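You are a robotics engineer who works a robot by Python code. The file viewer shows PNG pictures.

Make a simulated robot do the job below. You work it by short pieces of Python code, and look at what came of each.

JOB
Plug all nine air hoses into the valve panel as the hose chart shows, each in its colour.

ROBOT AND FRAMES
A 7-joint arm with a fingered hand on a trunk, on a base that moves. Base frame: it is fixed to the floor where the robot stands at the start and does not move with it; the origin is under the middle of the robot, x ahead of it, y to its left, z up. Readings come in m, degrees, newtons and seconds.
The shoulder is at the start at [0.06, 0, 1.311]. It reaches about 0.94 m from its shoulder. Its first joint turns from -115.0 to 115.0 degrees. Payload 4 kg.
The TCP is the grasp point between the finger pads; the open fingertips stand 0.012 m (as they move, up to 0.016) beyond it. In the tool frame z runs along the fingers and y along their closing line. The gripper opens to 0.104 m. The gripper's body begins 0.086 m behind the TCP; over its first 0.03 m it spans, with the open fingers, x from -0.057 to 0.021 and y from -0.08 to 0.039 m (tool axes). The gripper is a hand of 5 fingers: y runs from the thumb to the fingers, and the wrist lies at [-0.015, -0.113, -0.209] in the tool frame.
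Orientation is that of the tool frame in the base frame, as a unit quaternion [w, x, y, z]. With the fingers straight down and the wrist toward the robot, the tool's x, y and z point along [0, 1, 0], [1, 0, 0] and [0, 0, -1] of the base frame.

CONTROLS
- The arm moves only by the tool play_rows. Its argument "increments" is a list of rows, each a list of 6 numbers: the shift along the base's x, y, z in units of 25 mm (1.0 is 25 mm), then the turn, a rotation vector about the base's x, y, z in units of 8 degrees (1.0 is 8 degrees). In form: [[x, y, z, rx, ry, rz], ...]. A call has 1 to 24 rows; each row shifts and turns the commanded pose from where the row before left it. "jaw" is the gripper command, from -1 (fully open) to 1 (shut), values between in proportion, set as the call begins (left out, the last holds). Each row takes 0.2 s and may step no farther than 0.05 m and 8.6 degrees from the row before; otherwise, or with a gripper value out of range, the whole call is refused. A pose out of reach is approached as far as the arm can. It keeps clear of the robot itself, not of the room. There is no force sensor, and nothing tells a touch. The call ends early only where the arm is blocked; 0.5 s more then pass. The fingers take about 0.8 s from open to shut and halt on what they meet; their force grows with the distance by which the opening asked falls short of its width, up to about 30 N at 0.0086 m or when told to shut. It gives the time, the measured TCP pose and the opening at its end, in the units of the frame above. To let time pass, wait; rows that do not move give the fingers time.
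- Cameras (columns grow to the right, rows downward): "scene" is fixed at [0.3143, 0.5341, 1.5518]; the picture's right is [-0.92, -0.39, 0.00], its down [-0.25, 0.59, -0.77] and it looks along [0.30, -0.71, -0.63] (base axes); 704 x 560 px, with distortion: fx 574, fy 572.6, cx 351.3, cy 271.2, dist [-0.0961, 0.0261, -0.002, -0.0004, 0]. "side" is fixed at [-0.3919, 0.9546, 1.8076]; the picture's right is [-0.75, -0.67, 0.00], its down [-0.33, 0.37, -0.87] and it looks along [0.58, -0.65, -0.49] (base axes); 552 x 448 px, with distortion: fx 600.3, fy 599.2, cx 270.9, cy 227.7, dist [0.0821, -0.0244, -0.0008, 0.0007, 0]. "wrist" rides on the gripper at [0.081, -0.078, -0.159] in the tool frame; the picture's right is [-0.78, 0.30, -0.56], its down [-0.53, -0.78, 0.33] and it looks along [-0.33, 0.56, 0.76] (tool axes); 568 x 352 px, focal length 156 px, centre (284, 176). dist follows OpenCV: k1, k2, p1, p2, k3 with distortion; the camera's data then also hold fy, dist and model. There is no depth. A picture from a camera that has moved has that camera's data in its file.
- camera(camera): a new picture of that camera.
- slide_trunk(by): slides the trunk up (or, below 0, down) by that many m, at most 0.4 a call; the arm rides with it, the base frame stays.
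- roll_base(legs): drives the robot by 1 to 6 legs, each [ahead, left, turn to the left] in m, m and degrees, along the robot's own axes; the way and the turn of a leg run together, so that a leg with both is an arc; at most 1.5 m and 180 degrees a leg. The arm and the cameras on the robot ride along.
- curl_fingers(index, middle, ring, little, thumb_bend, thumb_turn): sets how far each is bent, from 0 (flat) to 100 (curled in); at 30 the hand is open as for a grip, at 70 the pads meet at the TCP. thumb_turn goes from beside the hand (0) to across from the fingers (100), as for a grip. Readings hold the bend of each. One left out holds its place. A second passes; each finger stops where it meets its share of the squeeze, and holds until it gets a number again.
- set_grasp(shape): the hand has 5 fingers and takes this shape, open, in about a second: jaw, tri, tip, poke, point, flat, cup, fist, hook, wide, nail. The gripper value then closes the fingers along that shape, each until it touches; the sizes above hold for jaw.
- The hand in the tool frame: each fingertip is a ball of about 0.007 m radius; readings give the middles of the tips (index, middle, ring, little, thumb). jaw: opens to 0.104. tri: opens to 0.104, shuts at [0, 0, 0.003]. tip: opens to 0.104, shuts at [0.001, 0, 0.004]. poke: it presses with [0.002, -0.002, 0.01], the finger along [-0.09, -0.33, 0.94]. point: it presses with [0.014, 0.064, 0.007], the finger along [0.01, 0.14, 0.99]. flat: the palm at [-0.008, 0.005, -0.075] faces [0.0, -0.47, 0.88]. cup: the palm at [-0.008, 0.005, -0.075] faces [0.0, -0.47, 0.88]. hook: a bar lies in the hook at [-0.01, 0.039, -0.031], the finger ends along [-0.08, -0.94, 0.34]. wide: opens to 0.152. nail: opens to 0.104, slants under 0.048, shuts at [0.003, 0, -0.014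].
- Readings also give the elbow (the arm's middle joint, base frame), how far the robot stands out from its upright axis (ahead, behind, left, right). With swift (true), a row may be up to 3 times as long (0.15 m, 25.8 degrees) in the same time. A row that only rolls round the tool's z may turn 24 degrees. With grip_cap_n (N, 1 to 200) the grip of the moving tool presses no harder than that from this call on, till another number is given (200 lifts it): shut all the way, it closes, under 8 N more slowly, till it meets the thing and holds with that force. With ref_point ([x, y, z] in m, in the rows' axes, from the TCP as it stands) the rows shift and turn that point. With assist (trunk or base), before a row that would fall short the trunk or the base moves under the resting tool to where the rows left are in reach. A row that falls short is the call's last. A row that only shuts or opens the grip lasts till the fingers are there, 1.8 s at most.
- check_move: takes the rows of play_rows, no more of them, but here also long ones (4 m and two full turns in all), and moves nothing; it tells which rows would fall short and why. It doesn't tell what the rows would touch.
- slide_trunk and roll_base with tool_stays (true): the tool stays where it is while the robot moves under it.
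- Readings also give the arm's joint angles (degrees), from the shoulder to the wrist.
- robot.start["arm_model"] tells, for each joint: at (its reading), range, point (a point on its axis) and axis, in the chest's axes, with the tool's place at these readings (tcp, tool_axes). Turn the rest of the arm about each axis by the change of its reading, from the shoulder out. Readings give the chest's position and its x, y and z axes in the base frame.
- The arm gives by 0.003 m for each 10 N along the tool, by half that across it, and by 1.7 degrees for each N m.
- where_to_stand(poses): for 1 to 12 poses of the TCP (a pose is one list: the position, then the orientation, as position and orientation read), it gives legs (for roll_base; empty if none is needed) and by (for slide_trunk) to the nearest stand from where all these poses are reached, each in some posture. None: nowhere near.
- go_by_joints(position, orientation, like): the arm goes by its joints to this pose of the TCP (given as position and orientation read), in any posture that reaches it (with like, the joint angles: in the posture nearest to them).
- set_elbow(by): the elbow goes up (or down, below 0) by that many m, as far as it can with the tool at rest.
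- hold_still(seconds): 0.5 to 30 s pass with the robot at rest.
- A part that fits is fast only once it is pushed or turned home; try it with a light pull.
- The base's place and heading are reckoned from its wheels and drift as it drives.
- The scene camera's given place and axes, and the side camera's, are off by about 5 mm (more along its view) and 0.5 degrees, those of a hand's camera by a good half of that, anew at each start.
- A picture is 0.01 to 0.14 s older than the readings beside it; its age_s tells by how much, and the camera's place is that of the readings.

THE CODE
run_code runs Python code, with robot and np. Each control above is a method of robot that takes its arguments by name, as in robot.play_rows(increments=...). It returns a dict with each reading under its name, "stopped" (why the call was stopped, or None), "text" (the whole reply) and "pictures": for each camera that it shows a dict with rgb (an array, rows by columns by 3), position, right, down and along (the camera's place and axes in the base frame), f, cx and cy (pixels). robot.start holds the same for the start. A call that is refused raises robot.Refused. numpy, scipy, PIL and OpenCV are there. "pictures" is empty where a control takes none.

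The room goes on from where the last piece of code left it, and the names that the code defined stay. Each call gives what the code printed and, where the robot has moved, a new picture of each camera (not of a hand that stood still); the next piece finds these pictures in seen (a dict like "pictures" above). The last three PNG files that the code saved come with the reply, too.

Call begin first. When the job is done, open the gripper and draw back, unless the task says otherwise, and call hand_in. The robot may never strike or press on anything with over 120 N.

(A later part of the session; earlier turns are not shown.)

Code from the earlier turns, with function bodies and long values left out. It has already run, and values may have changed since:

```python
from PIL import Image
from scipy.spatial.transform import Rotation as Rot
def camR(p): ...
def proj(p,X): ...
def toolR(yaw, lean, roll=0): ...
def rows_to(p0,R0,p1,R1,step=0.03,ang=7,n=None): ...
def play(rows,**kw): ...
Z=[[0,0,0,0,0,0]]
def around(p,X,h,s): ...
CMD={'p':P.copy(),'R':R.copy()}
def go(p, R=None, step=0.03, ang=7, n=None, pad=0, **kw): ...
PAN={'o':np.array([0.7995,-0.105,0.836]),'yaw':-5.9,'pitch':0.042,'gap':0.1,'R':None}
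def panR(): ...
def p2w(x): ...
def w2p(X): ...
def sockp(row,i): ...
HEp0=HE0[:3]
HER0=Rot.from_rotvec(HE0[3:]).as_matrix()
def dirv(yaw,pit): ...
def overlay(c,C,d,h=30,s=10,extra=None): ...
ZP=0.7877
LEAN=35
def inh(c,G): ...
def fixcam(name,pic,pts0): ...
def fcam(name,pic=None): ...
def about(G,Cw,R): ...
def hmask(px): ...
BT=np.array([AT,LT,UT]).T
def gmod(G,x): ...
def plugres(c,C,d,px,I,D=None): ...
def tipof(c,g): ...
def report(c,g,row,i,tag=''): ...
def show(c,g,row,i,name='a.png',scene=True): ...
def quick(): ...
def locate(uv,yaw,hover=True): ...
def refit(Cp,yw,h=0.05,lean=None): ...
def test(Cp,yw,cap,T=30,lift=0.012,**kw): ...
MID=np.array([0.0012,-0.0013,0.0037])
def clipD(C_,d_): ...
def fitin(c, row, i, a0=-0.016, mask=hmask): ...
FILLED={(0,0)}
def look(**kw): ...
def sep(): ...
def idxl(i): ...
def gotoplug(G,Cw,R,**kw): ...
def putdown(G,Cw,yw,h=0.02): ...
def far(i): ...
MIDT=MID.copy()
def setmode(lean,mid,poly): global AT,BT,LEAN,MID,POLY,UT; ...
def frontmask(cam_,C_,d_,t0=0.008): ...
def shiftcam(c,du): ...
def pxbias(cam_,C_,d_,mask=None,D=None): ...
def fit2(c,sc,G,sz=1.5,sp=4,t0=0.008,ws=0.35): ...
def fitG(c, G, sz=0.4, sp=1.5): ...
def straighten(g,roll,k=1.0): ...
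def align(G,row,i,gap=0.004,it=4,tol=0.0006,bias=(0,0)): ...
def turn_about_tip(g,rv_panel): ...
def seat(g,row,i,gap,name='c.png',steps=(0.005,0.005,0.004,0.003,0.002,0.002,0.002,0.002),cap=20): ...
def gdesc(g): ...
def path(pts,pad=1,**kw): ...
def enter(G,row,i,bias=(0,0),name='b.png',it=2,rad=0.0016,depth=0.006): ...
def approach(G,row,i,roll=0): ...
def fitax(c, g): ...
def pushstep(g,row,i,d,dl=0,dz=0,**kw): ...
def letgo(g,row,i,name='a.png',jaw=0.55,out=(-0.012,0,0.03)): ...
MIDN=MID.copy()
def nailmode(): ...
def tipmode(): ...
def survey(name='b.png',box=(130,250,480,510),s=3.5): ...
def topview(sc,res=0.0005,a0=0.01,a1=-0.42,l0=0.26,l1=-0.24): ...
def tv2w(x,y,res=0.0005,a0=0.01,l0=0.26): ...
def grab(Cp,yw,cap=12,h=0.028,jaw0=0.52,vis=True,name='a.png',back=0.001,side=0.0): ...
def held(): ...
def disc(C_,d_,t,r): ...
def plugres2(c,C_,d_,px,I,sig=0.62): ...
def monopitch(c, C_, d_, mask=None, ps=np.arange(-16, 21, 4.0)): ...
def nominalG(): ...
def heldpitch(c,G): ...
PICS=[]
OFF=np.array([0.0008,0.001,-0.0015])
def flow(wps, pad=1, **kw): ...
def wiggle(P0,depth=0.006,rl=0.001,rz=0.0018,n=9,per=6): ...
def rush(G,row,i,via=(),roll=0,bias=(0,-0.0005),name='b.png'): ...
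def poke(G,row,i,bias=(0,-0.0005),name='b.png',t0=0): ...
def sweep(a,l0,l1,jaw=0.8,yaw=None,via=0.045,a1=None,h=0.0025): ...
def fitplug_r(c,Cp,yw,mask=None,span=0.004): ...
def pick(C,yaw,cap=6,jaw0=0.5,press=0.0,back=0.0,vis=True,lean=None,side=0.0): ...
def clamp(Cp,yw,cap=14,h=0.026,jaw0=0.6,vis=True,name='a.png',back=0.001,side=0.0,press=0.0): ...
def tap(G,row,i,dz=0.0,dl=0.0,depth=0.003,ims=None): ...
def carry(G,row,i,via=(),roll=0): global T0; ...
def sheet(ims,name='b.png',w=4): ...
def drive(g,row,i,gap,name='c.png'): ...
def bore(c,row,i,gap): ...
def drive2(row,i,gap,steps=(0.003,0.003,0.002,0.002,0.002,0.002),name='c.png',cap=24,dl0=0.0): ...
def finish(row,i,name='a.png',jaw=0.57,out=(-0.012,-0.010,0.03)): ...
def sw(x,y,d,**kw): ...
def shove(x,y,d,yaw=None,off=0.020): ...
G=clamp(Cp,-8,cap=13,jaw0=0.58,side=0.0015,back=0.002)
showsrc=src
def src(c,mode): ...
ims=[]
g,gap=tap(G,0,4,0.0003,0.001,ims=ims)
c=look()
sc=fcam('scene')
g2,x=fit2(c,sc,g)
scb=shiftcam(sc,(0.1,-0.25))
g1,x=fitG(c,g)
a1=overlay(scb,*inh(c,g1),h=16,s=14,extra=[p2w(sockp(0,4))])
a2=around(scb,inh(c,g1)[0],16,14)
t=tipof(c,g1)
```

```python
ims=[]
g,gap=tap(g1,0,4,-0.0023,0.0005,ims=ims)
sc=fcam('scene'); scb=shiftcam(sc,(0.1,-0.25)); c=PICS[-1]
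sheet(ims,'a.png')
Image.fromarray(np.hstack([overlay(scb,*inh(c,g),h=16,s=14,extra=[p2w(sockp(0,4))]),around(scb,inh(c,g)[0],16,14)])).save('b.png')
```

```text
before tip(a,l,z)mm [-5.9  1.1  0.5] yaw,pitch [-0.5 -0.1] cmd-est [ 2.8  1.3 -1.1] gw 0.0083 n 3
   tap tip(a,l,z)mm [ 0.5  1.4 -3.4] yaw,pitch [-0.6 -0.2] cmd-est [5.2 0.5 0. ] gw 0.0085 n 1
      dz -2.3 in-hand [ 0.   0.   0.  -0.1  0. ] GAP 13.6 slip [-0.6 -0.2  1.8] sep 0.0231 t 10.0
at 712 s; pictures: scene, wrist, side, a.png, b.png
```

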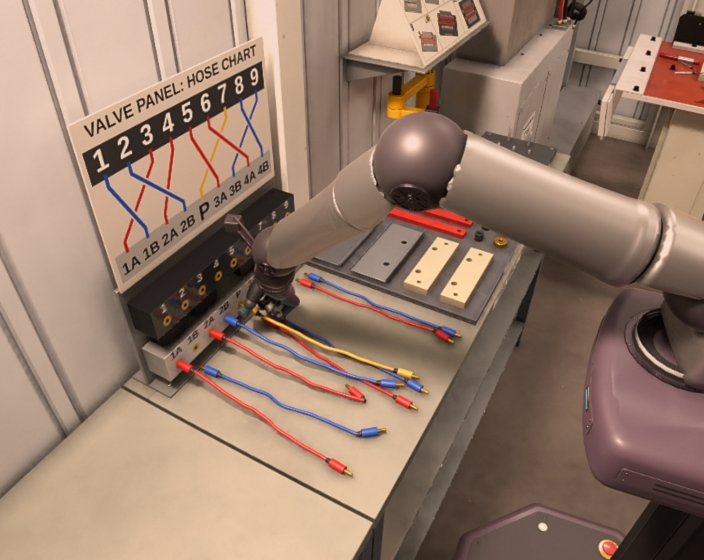

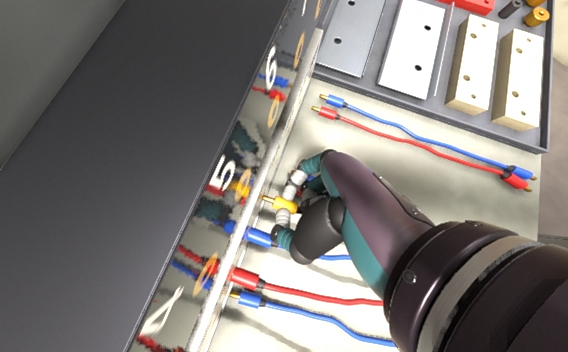

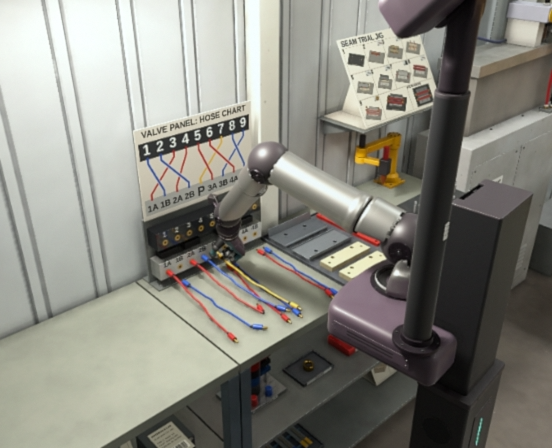

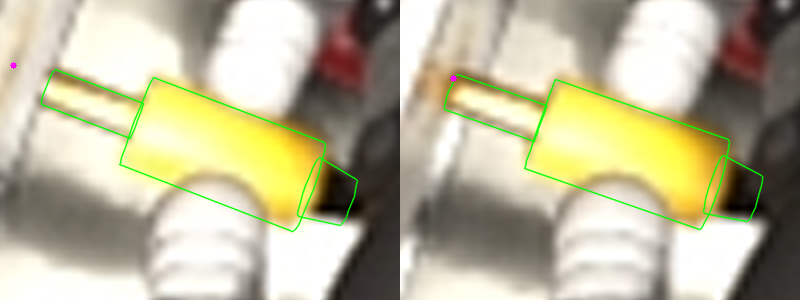

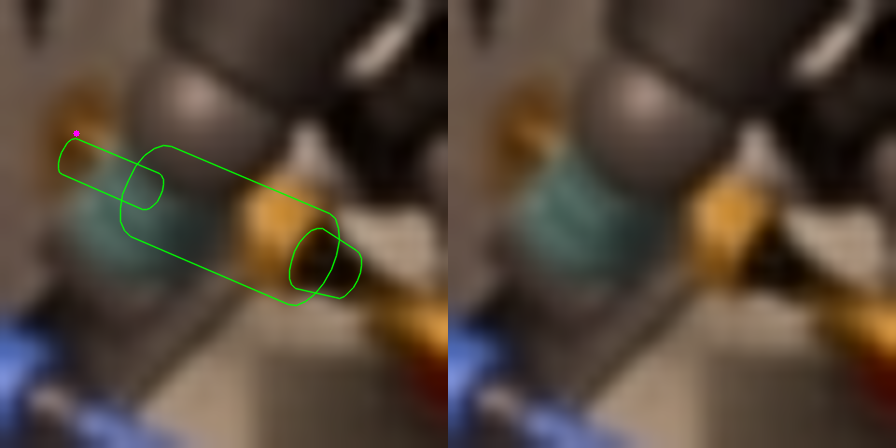

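```python
go(CMD['p']+panR()@[-0.006,-0.0012,0.0003],step=0.004,pad=1)
c=look(); g,x=fitG(c,g); t=report(c,g,0,4,'off')
path([CMD['p']+panR()@[0.002,-t[1]*0.7,(-0.0028-t[2])*0.7],CMD['p']+panR()@[0.004,-t[1]*0.7,(-0.0028-t[2])*0.7],CMD['p']+panR()@[0.006,-t[1]*0.7,(-0.0028-t[2])*0.7]])
c=look(); report(c,g,0,4,'tap'); gap,x2,gg=fitax(c,g); print(gap,x2)
sc=fcam('scene'); scb=shiftcam(sc,(0.1,-0.25))
Image.fromarray(np.hstack([overlay(c,*inh(c,gg),h=28,s=8,extra=[p2w(sockp(0,4))]),overlay(scb,*inh(c,g),h=16,s=14,extra=[p2w(sockp(0,4))]),around(scb,inh(c,g)[0],16,14)])).save('b.png')
```

```text
off tip(a,l,z)mm [-2.9  0.5 -1.9] yaw,pitch [0.5 0.4] cmd-est [ 2.7  0.6 -0.9] gw 0.0085 n 2
tap tip(a,l,z)mm [ 0.8  0.4 -3.2] yaw,pitch [0.6 0.3] cmd-est [ 5.   0.4 -0.3] gw 0.0079 n 1
13.454331251781436 [-0.7847  0.1789 -0.8162]
at 714 s; pictures: scene, wrist, side, b.png
```

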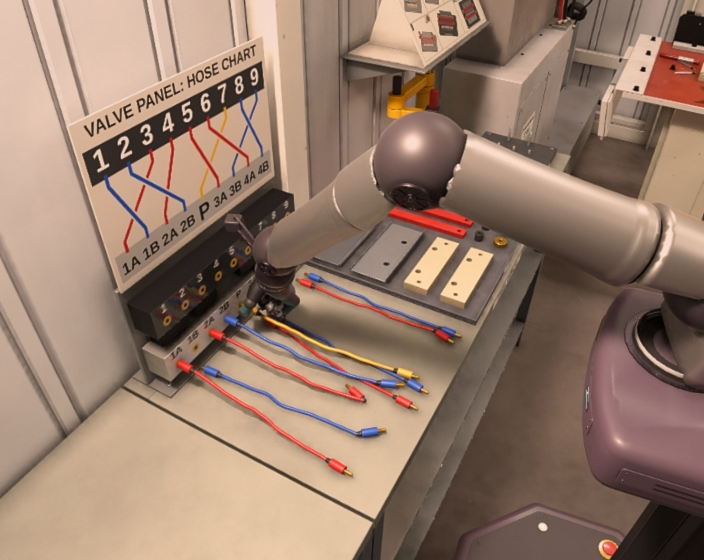

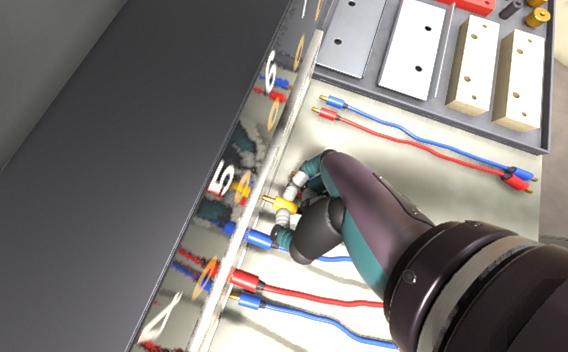

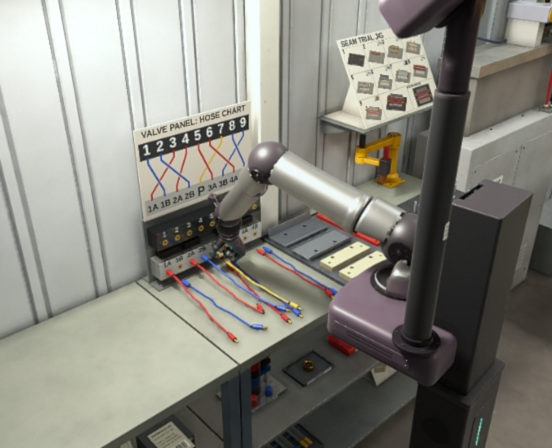

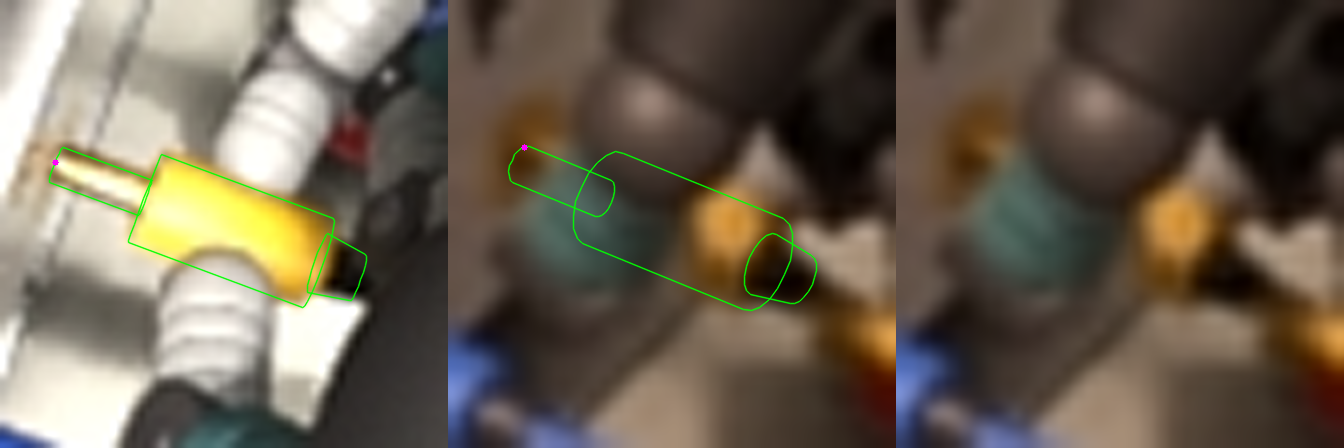

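```python
P0=CMD['p'].copy()
path([P0+panR()@[-0.005,0,0],P0+panR()@[-0.005,0,-0.0025],P0+panR()@[-0.002,0,-0.0025],P0+panR()@[-0.0003,0,-0.0025]])
ims=[]
for k in range(4):
    c=look(); t=report(c,g,0,4,'slide'); gap,x2,gg=fitax(c,g); tt=w2p(tipof(c,gg))-sockp(0,4); print('   gap',round(gap,1),np.round(x2,1),'lat',round(tt[1]*1000,1),'sep',round(sep(),4))
    scb=shiftcam(fcam('scene'),(0.1,-0.25))
    ims.append(np.vstack([overlay(c,*inh(c,gg),h=21,s=8,extra=[p2w(sockp(0,4))]),around(scb,p2w(sockp(0,4)),12,14)]))
    if gap<12.3 or k==3: break
    go(CMD['p']+panR()@[0,-tt[1]*0.5,0.0012],pad=1)
Image.fromarray(np.hstack(ims)).save('b.png')
```

```text
slide tip(a,l,z)mm [ 0.1  0.1 -6.6] yaw,pitch [0.6 0.4] cmd-est [5.4 0.6 0.7] gw 0.0078 n 1
   gap 14.2 [-0.8  0.4 -2. ] lat -0.4 sep 0.0231
slide tip(a,l,z)mm [ 1.3  0.6 -5.1] yaw,pitch [0.6 0.4] cmd-est [4.2 0.4 0.3] gw 0.0078 n 0
   gap 13.0 [-0.8  0.3 -1.6] lat 0.2 sep 0.0231
slide tip(a,l,z)mm [ 0.4 -0.3 -5.4] yaw,pitch [0.5 0.4] cmd-est [5.1 1.1 1.8] gw 0.0078 n 1
   gap 13.6 [-0.5  0.3 -1.7] lat -0.7 sep 0.0235
slide tip(a,l,z)mm [ 2.3  1.2 -1.5] yaw,pitch [0.6 0.3] cmd-est [ 3.2 -0.  -0.9] gw 0.0077 n 0
   gap 11.6 [-0.3  0.9 -7.4] lat -1.1 sep 0.0235
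at 718 s; pictures: scene, wrist, side, b.png
```

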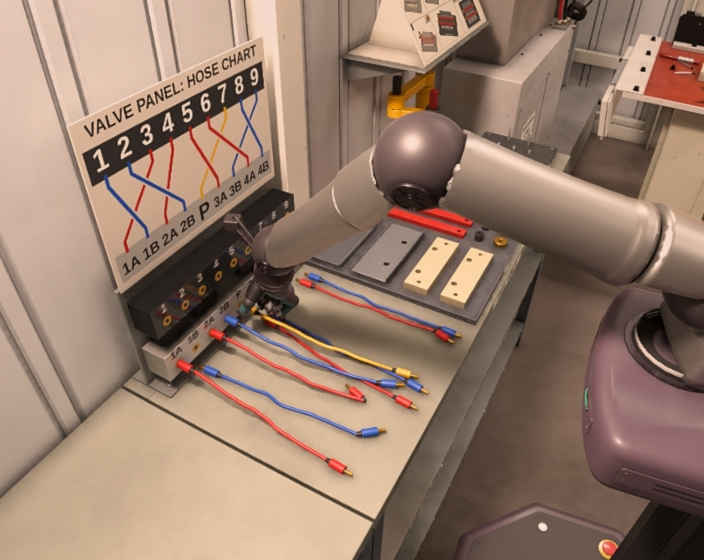

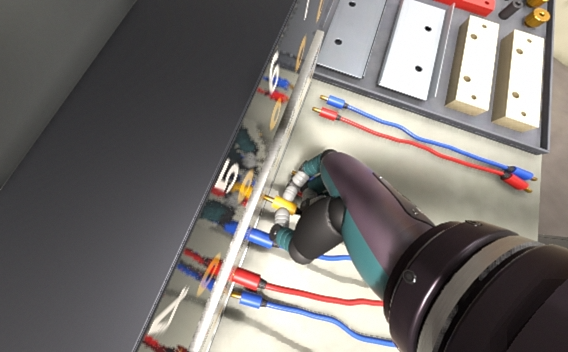

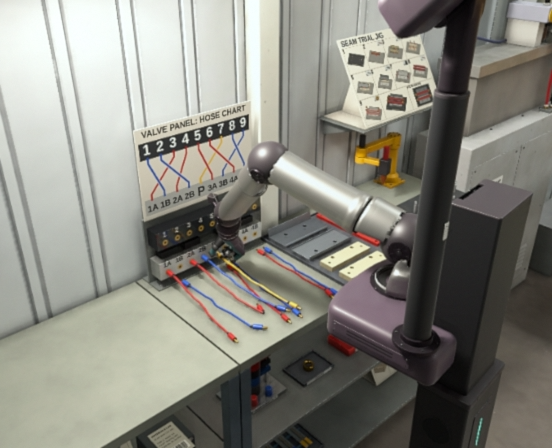

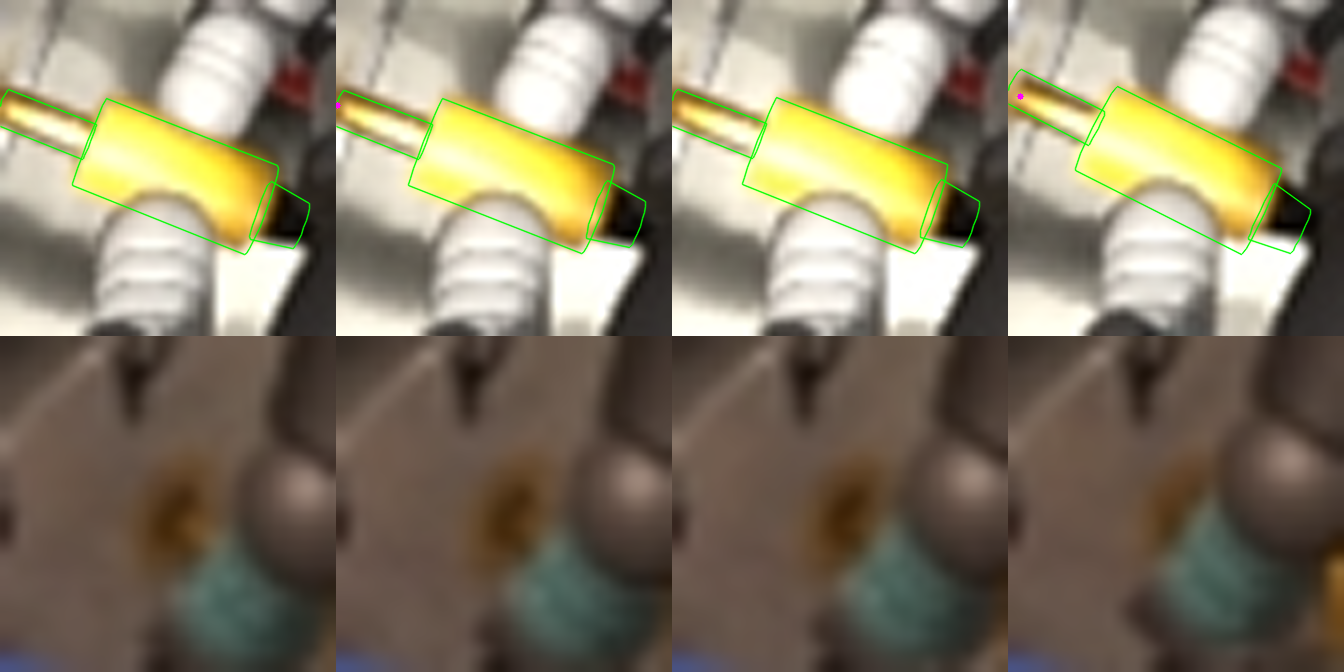

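```python
gap,im1,gg=pushstep(gg,0,4,0.003)
gap,im2,gg=pushstep(gg,0,4,0.003)
sheet([im1,im2],'b.png')
if gap<8.5: gap=drive2(0,4,gap)
```

```text
push tip(a,l,z)mm [ 3.  -1.3 -2.2] yaw,pitch [-6.2 -2.7] cmd-est [ 5.   0.2 -1.2] gw 0.0077 n 0
   gap 10.9 slip [-0.4  0.3 -1.5] sep 0.0235
push tip(a,l,z)mm [ 6.3 -2.7 -2.6] yaw,pitch [-7.6 -3.2] cmd-est [ 4.2  1.3 -0.9] gw 0.0077 n 0
   gap 7.8 slip [-0.7  0.4 -0.3] sep 0.0235
  gap,lat,yaw [ 4.8 -0.2  1.1] mid lat -0.5 pinch [-19.8  -0.2   0.4] lead [ 4.9  1.4 -1.3] sep 0.0221
  gap,lat,yaw [4.5 0.1 2.1] mid lat -0.6 pinch [-18.6  -0.   -0.5] lead [ 6.8  1.5 -0.3] sep 0.0221
  gap,lat,yaw [2.9 0.2 1.9] mid lat -0.3 pinch [-18.1   0.1  -0.6] lead [ 8.3  1.9 -0.2] sep 0.0226
  gap,lat,yaw [2.2 0.2 2.1] mid lat -0.3 pinch [-17.8  -0.   -0.5] lead [ 9.9  2.1 -0.4] sep 0.0226
  gap,lat,yaw [ 1.4 -0.1  1.9] mid lat -0.5 pinch [-16.8  -0.1  -0.6] lead [11.   2.5 -0.3] sep 0.0226
  gap,lat,yaw [ 0.  -0.4  3. ] mid lat -1.1 pinch [-14.7  -0.6  -0.7] lead [10.9  3.3 -0.1] sep 0.0229
at 724 s; pictures: scene, wrist, side, b.png, c.png
```

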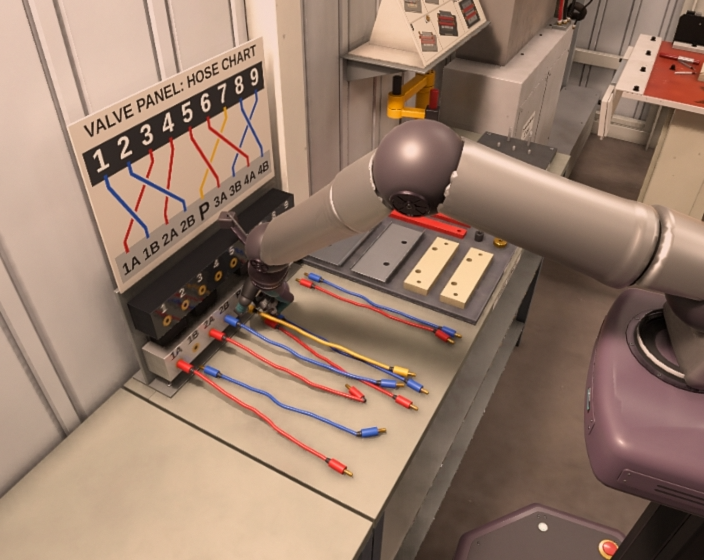

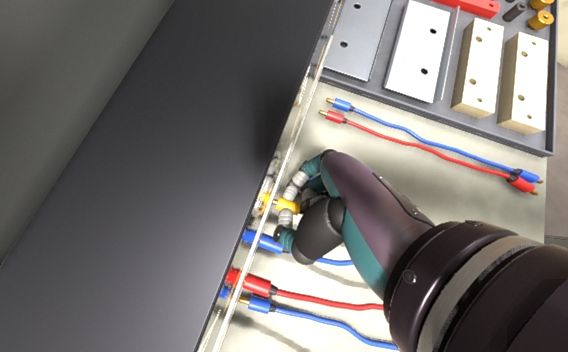

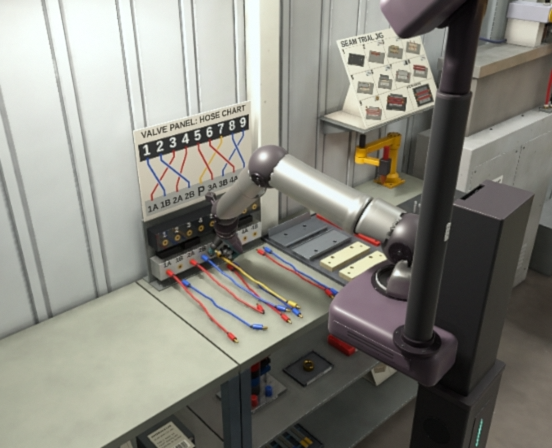

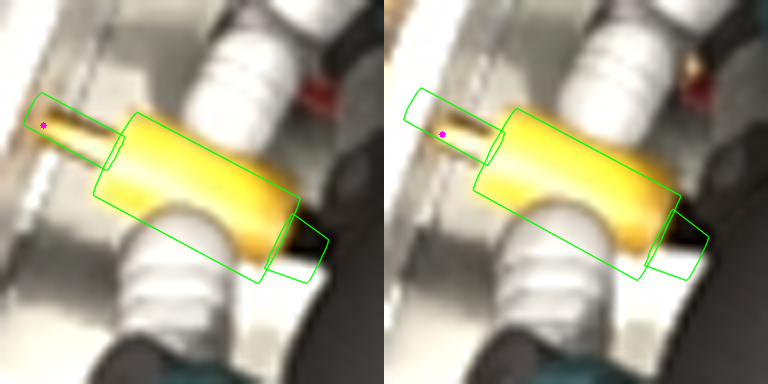

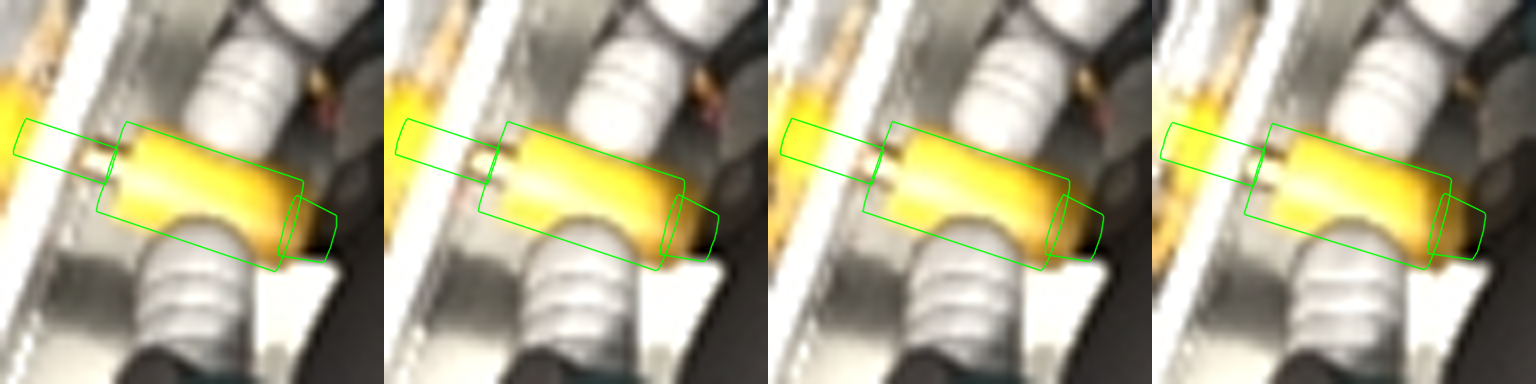

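```python
ims=[]
for d in (0.002,0.0015):
    go(CMD['p']+panR()@[d,0.0003,0],step=0.002,pad=1,jaw=1,grip_cap_n=24)
    c=look(); mid=w2p(c['ep']+c['eR']@MID)-sockp(0,4)
    m=(p2w(sockp(0,4)+[-0.0125,0,0]),dirv(PAN['yaw'],0))
    print('pinch',np.round(mid*1000,1),'lead',np.round((CMD['p']-c['ep'])@panR()*1000,1),'sep',round(sep(),4))
    ims.append(overlay(c,*m,h=24,s=10))
    if mid[0]>-0.011: break
Image.fromarray(np.hstack(ims)).save('b.png'); showsrc('plugres')
```

```text
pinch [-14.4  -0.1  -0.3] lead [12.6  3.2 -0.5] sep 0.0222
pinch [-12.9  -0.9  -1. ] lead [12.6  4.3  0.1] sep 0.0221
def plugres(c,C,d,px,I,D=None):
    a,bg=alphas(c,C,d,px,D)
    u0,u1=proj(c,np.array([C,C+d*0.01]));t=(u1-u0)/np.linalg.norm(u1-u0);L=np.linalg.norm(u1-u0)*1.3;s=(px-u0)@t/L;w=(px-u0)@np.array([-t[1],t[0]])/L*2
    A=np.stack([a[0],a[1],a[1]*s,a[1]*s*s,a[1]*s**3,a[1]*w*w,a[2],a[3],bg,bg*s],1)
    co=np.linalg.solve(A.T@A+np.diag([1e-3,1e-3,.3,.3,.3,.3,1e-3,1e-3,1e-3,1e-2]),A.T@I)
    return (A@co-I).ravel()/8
at 725 s; pictures: scene, wrist, side, b.png
```

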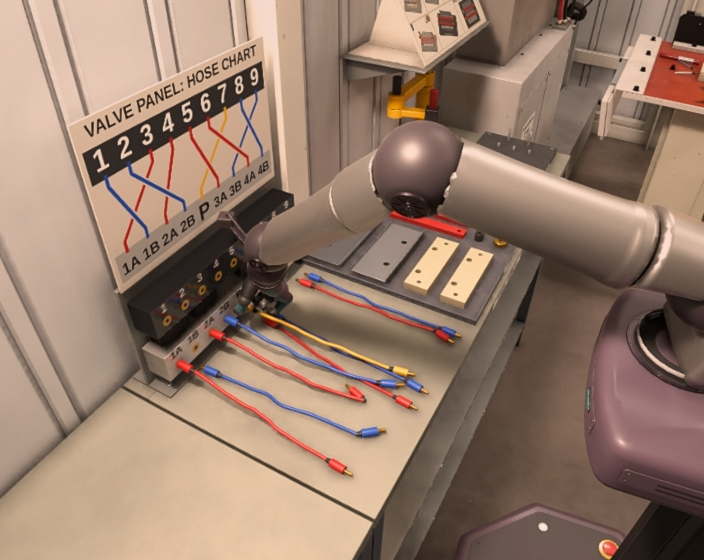

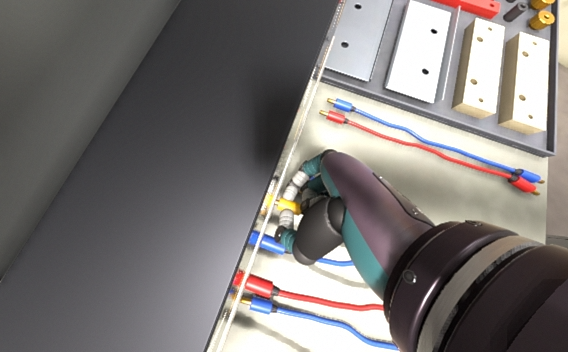

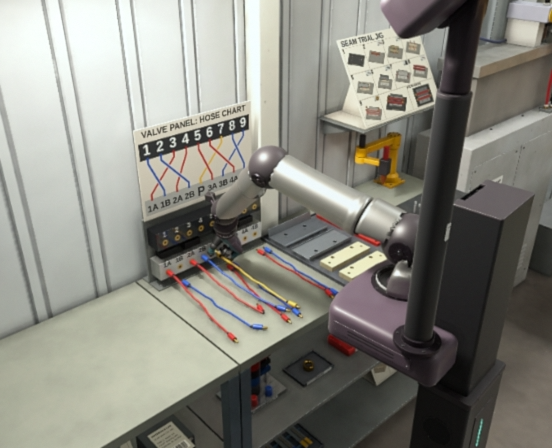

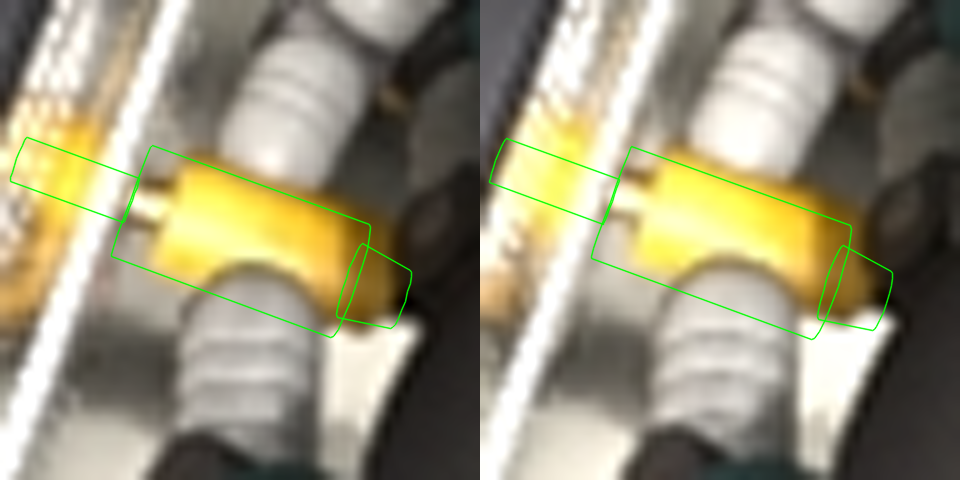

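```python
def home(c,row,i,s=10,h=24): return overlay(c,p2w(sockp(row,i)+[-0.0125,0,0]),dirv(PAN['yaw'],0),h=h,s=s)
def pinch(c,row,i): return w2p(c['ep']+c['eR']@MID)-sockp(row,i)
def regrip(row,i,ease=0.010,a=-0.023,l=0.0004,z=0.0005,jaw=0.6):
    c=look(); ld=(CMD['p']-c['ep'])@panR()
    go(CMD['p']+panR()@[-ease,-(ld[1]-0.001),0],step=0.004)
    play(Z*2,jaw=jaw); ims=[]
    for k in range(2):
        c=look(); e=np.array([a,l,z])-pinch(c,row,i); print('  open pinch',np.round(pinch(c,row,i)*1000,1)); ims.append(home(c,row,i))
        if np.abs(e).max()<0.0007: break
        go(CMD['p']+panR()@(e*(1 if k==0 else 0.7)),step=0.004,pad=1)
    play(Z*2,jaw=1,grip_cap_n=24); c=look(); print('  shut pinch',np.round(pinch(c,row,i)*1000,1),'lead',np.round((CMD['p']-c['ep'])@panR()*1000,1),'sep',round(sep(),4)); ims.append(home(c,row,i))
    return ims
ims=regrip(0,4)
Image.fromarray(np.hstack(ims)).save('b.png')
```

```text
open pinch [-13.5  -2.    0.1]
  open pinch [-22.4   0.9   1.6]
  shut pinch [-23.6   0.1  -0.6] lead [ 3.3  2.  -0.7] sep 0.0236
at 731 s; pictures: scene, wrist, side, b.png
```

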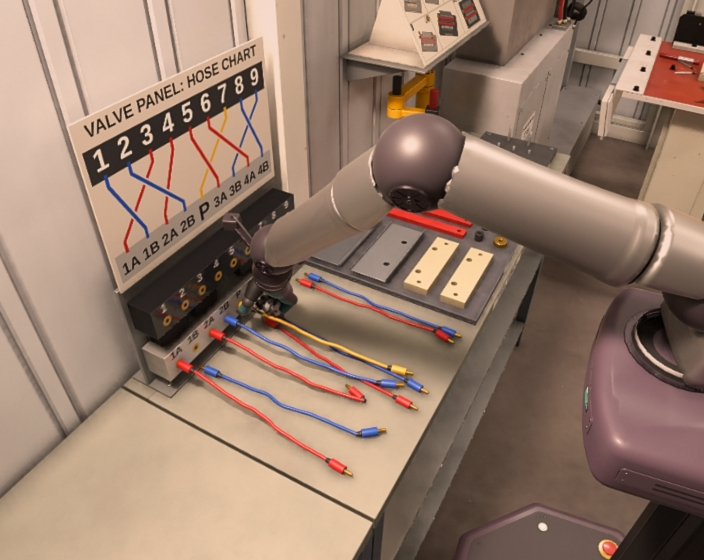

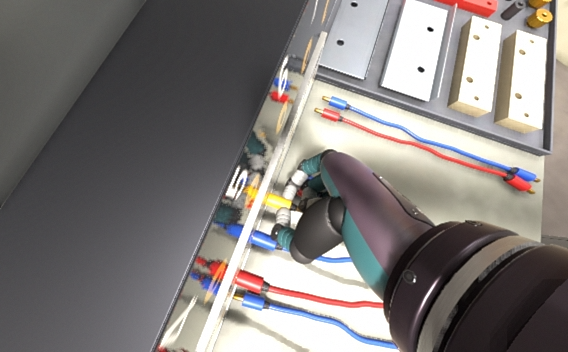

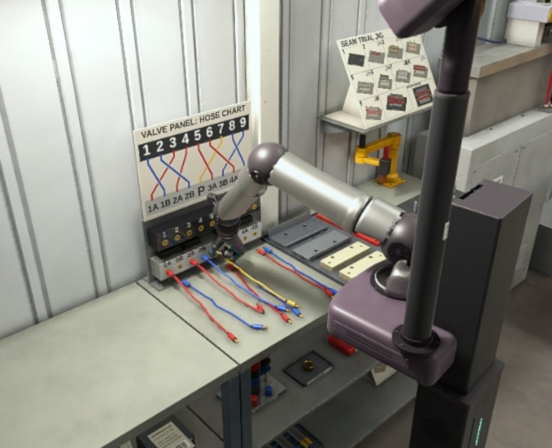

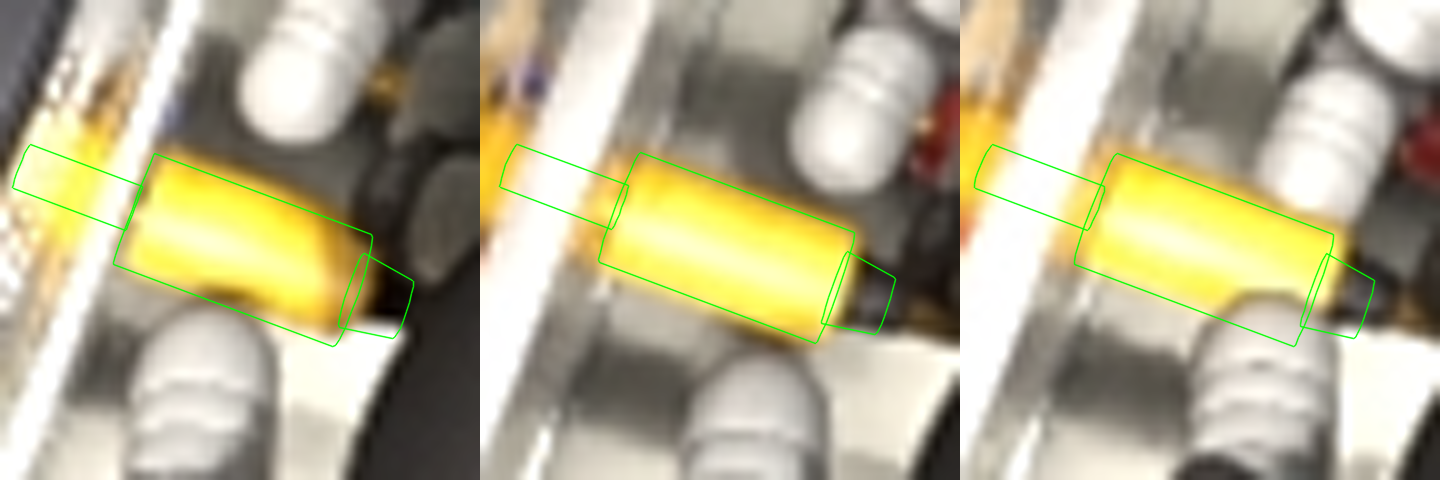

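```python
ims=[]
for d in (0.003,0.003,0.002):
    go(CMD['p']+panR()@[d,0,0],step=0.002,pad=1,jaw=1,grip_cap_n=24)
    c=look(); print('pinch',np.round(pinch(c,0,4)*1000,1),'lead',np.round((CMD['p']-c['ep'])@panR()*1000,1),'sep',round(sep(),4)); ims.append(home(c,0,4,s=7))
go(CMD['p']+panR()@[-0.0115,0,0],step=0.003,pad=1,jaw=1,grip_cap_n=14)
c=look(); print('pull pinch',np.round(pinch(c,0,4)*1000,1),'lead',np.round((CMD['p']-c['ep'])@panR()*1000,1),'sep',round(sep(),4)); ims.append(home(c,0,4,s=7))
Image.fromarray(np.hstack(ims)).save('b.png')
```

```text
pinch [-22.9   0.4  -0.7] lead [ 5.6  1.7 -0.5] sep 0.0222
pinch [-21.3   0.1  -0.9] lead [ 7.   2.  -0.3] sep 0.0222
pinch [-21.    0.2  -2.1] lead [8.7 1.9 0.9] sep 0.0222
pull pinch [-24.2   0.2  -0.1] lead [ 0.4  1.9 -1.1] sep 0.0217
at 734 s; pictures: scene, wrist, side, b.png
```

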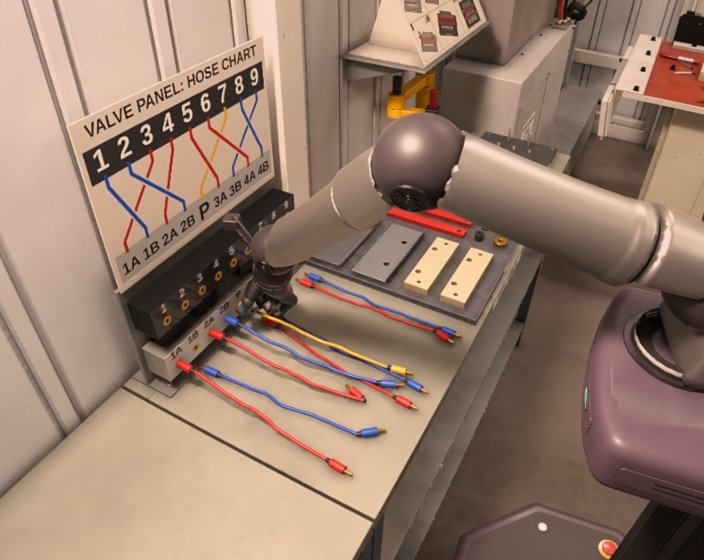

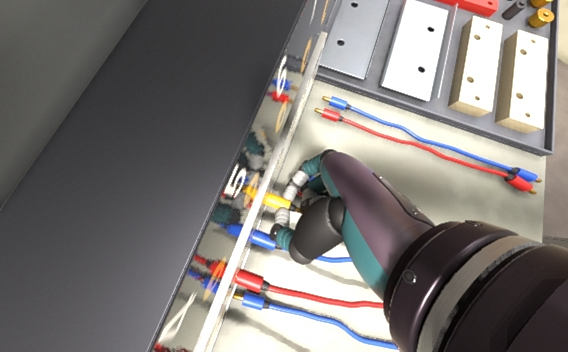

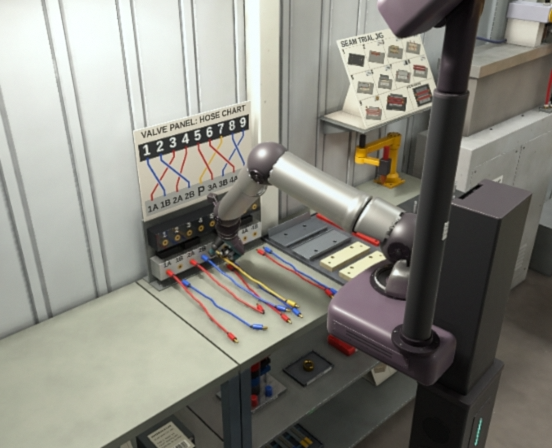

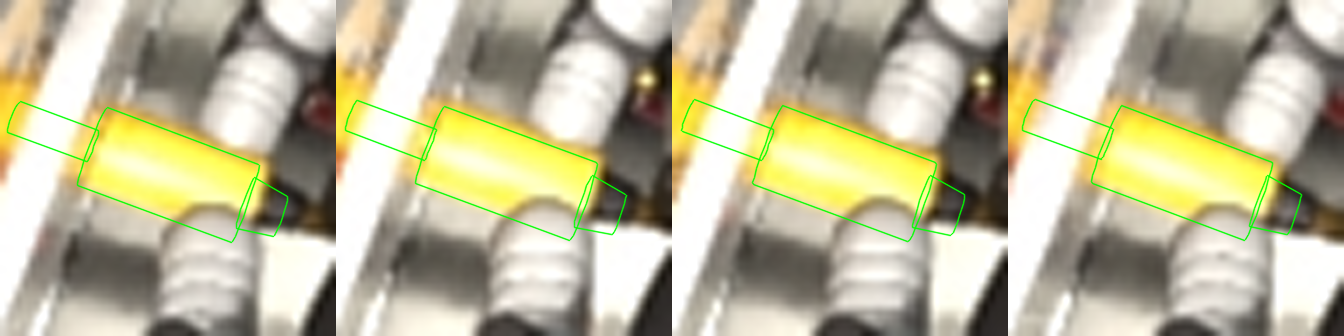

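```python
ims=[]
go(CMD['p']+panR()@[-0.003,0,0],step=0.003,pad=1)
c=look(); print('pull pinch',np.round(pinch(c,0,4)*1000,1),'lead',np.round((CMD['p']-c['ep'])@panR()*1000,1),'sep',round(sep(),4)); ims.append(home(c,0,4,s=8))
def leave(row,i,jaw=0.57,out=(-0.012,-0.010,0.03)):
    play(Z*2,jaw=jaw); FILLED.add((row,i))
    go(CMD['p']+panR()@np.array(out)*0.6,step=0.006)
    go(CMD['p']+panR()@np.array(out)*0.4+panR()@[-0.015,0,0],step=0.01,pad=1)
    c=look(); x,m=fitin(c,row,i,-0.0135); print('   free: gap',np.round(x,1),c['n']); return c
go(CMD['p']+panR()@[0.004,0,0]); c=leave(0,4); ims.append(home(c,0,4,s=8))
Image.fromarray(np.hstack(ims)).save('a.png')
sc=survey()
```

```text
pull pinch [-25.2   0.4   1.5] lead [-1.7  1.7 -2.7] sep 0.0231
   free: gap [ 0.5  0.9 -0.5] 6
at 742 s; pictures: scene, wrist, side, a.png, b.png
```

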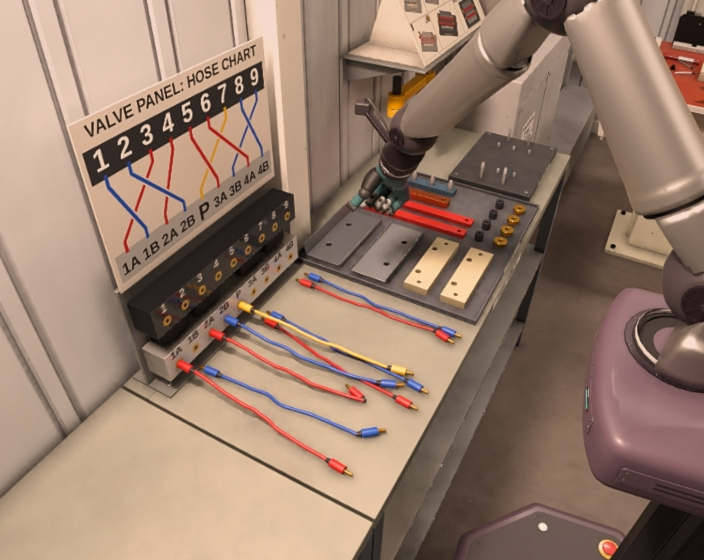

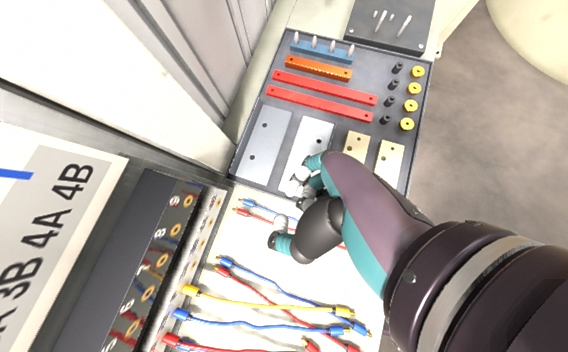

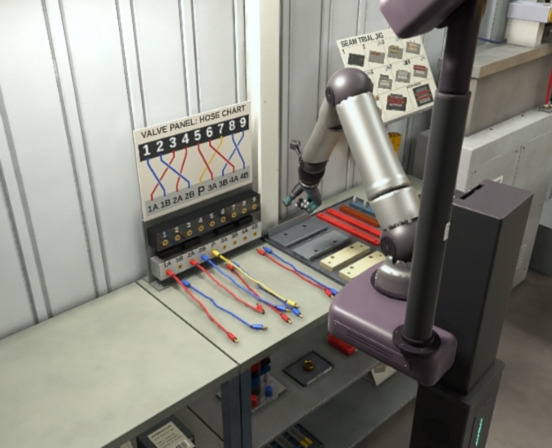

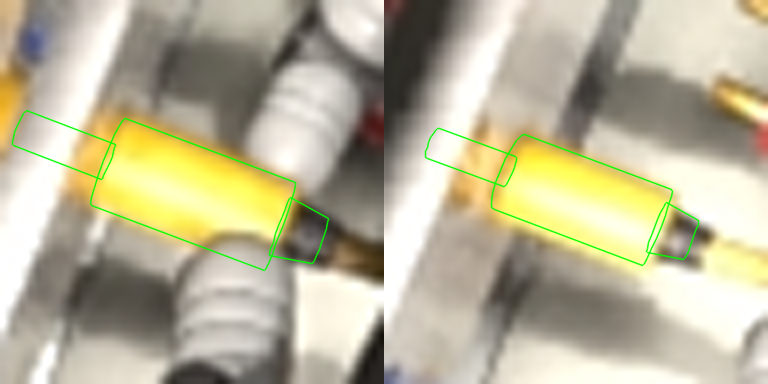

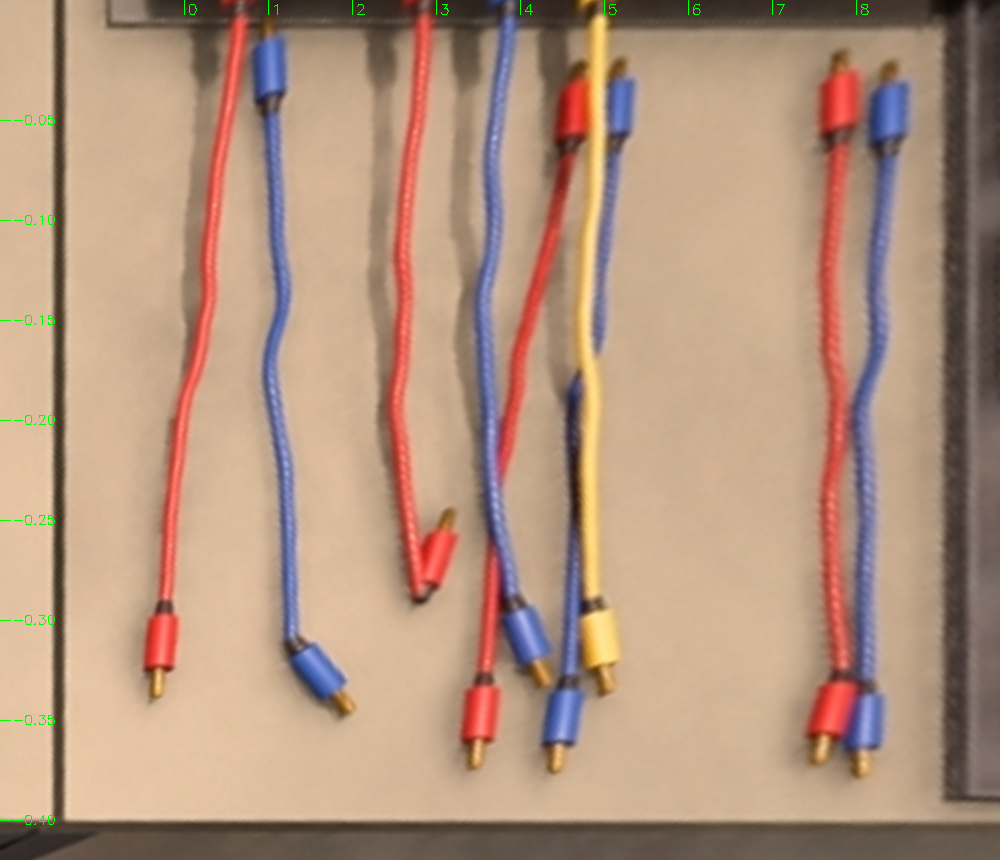

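```python
for n in ['sweep','toolR','setmode','topview','quick','rows_to','play']: showsrc(n)
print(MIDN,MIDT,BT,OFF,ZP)
R=toolR(84,35); p=p2w([-0.08,idxl(4.8),-0.02])-R@MIDT
print(robot.check_move(increments=rows_to(CMD['p'],CMD['R'],p,R,0.05,8))['text'][:600])
```

```text
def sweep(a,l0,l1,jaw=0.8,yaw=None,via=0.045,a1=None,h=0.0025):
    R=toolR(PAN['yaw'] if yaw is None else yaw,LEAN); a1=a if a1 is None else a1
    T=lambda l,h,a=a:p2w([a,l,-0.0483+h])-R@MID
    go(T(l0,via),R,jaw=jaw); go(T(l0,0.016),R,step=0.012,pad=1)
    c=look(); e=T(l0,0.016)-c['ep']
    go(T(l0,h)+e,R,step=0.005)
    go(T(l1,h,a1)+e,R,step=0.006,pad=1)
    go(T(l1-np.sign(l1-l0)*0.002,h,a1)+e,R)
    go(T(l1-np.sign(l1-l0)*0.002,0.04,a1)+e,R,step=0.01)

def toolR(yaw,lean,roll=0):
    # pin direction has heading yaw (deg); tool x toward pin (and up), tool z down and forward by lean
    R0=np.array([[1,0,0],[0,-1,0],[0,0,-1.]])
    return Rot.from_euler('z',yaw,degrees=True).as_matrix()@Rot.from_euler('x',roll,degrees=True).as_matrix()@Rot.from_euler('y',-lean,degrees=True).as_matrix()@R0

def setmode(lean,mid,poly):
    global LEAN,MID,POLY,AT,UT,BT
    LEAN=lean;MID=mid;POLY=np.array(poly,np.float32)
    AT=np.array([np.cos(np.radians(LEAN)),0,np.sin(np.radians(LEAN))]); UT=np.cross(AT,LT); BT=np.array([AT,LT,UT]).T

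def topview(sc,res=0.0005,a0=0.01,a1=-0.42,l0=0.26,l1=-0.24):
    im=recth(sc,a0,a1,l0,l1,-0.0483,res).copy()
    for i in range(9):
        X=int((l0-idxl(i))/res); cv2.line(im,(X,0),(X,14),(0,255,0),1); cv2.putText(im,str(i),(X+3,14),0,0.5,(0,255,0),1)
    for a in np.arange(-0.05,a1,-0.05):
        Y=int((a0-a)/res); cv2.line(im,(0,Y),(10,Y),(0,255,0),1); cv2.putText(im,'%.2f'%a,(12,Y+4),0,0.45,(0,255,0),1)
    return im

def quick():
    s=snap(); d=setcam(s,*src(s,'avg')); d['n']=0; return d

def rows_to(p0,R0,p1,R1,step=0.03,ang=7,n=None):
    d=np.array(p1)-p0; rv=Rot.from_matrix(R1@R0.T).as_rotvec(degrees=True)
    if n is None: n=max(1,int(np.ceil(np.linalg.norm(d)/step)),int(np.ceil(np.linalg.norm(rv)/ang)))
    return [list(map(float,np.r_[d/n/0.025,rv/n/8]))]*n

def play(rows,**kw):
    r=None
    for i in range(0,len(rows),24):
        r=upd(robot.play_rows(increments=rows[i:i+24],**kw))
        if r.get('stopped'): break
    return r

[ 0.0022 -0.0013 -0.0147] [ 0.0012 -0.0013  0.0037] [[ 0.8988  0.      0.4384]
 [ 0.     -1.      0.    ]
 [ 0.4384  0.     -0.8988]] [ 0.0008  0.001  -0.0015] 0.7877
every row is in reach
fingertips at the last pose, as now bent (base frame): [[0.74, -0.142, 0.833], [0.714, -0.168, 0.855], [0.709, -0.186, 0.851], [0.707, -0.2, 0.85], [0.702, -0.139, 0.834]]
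at 742 s; pictures: scene, wrist, side
```

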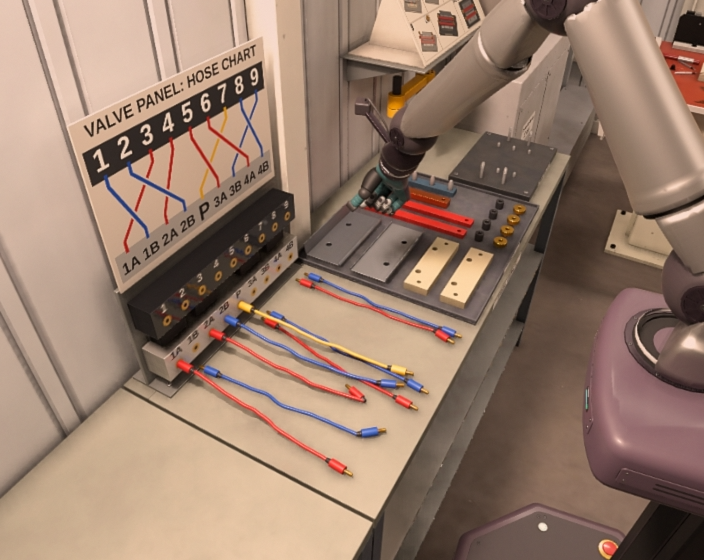

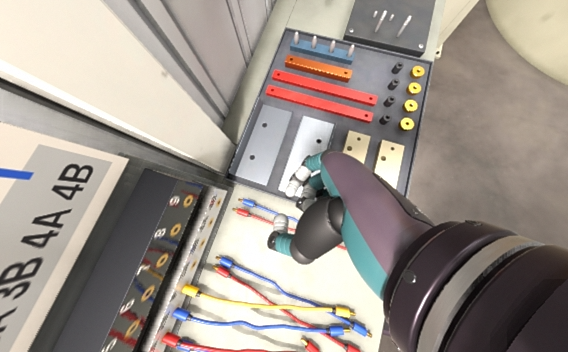

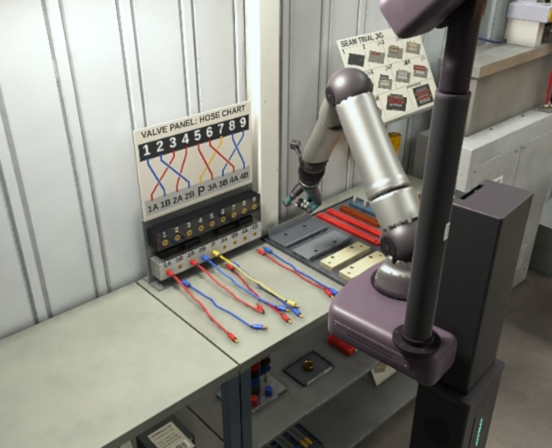

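```python
def drag(a,i0,i1,yaw=84,h=0.0025,a1=None,check=None):
    R=toolR(yaw,LEAN); a1=a if a1 is None else a1; s=np.sign(np.sin(np.radians(yaw-PAN['yaw'])))
    T=lambda l,h,a=a:p2w([a,l,-0.0483+h])-R@MID
    l0,l1=idxl(i0),idxl(i1)
    go(T(l0-s*0.03,0.08),R,jaw=0.98,grip_cap_n=5); go(T(l0-s*0.004,0.018),R,step=0.015,pad=1)
    c=look(); e=T(l0-s*0.004,0.018)-c['ep']
    if check: Image.fromarray(overlay(c,p2w([a,l0,-0.0483]),dirv(PAN['yaw'],0),h=50,s=6)).save(check)
    go(T(l0,h)+e,R,step=0.005)
    go(T(l1,h,a1)+e,R,step=0.008,pad=1)
    go(T(l1-np.sign(l1-l0)*0.003,h,a1)+e,R)
    go(T(l1-np.sign(l1-l0)*0.003,0.03,a1)+e,R,step=0.01)
    go(T(l1-s*0.01,0.08,a1)+e,R,step=0.02)
tipmode()
go(p2w([-0.13,-0.12,0.10]),toolR(84,35))
drag(-0.08,4.80,6.30,check='a.png')
sc=fcam('scene'); Image.fromarray(topview(sc)).save('b.png')
```

```text
at 760 s; pictures: scene, wrist, side, a.png, b.png
```

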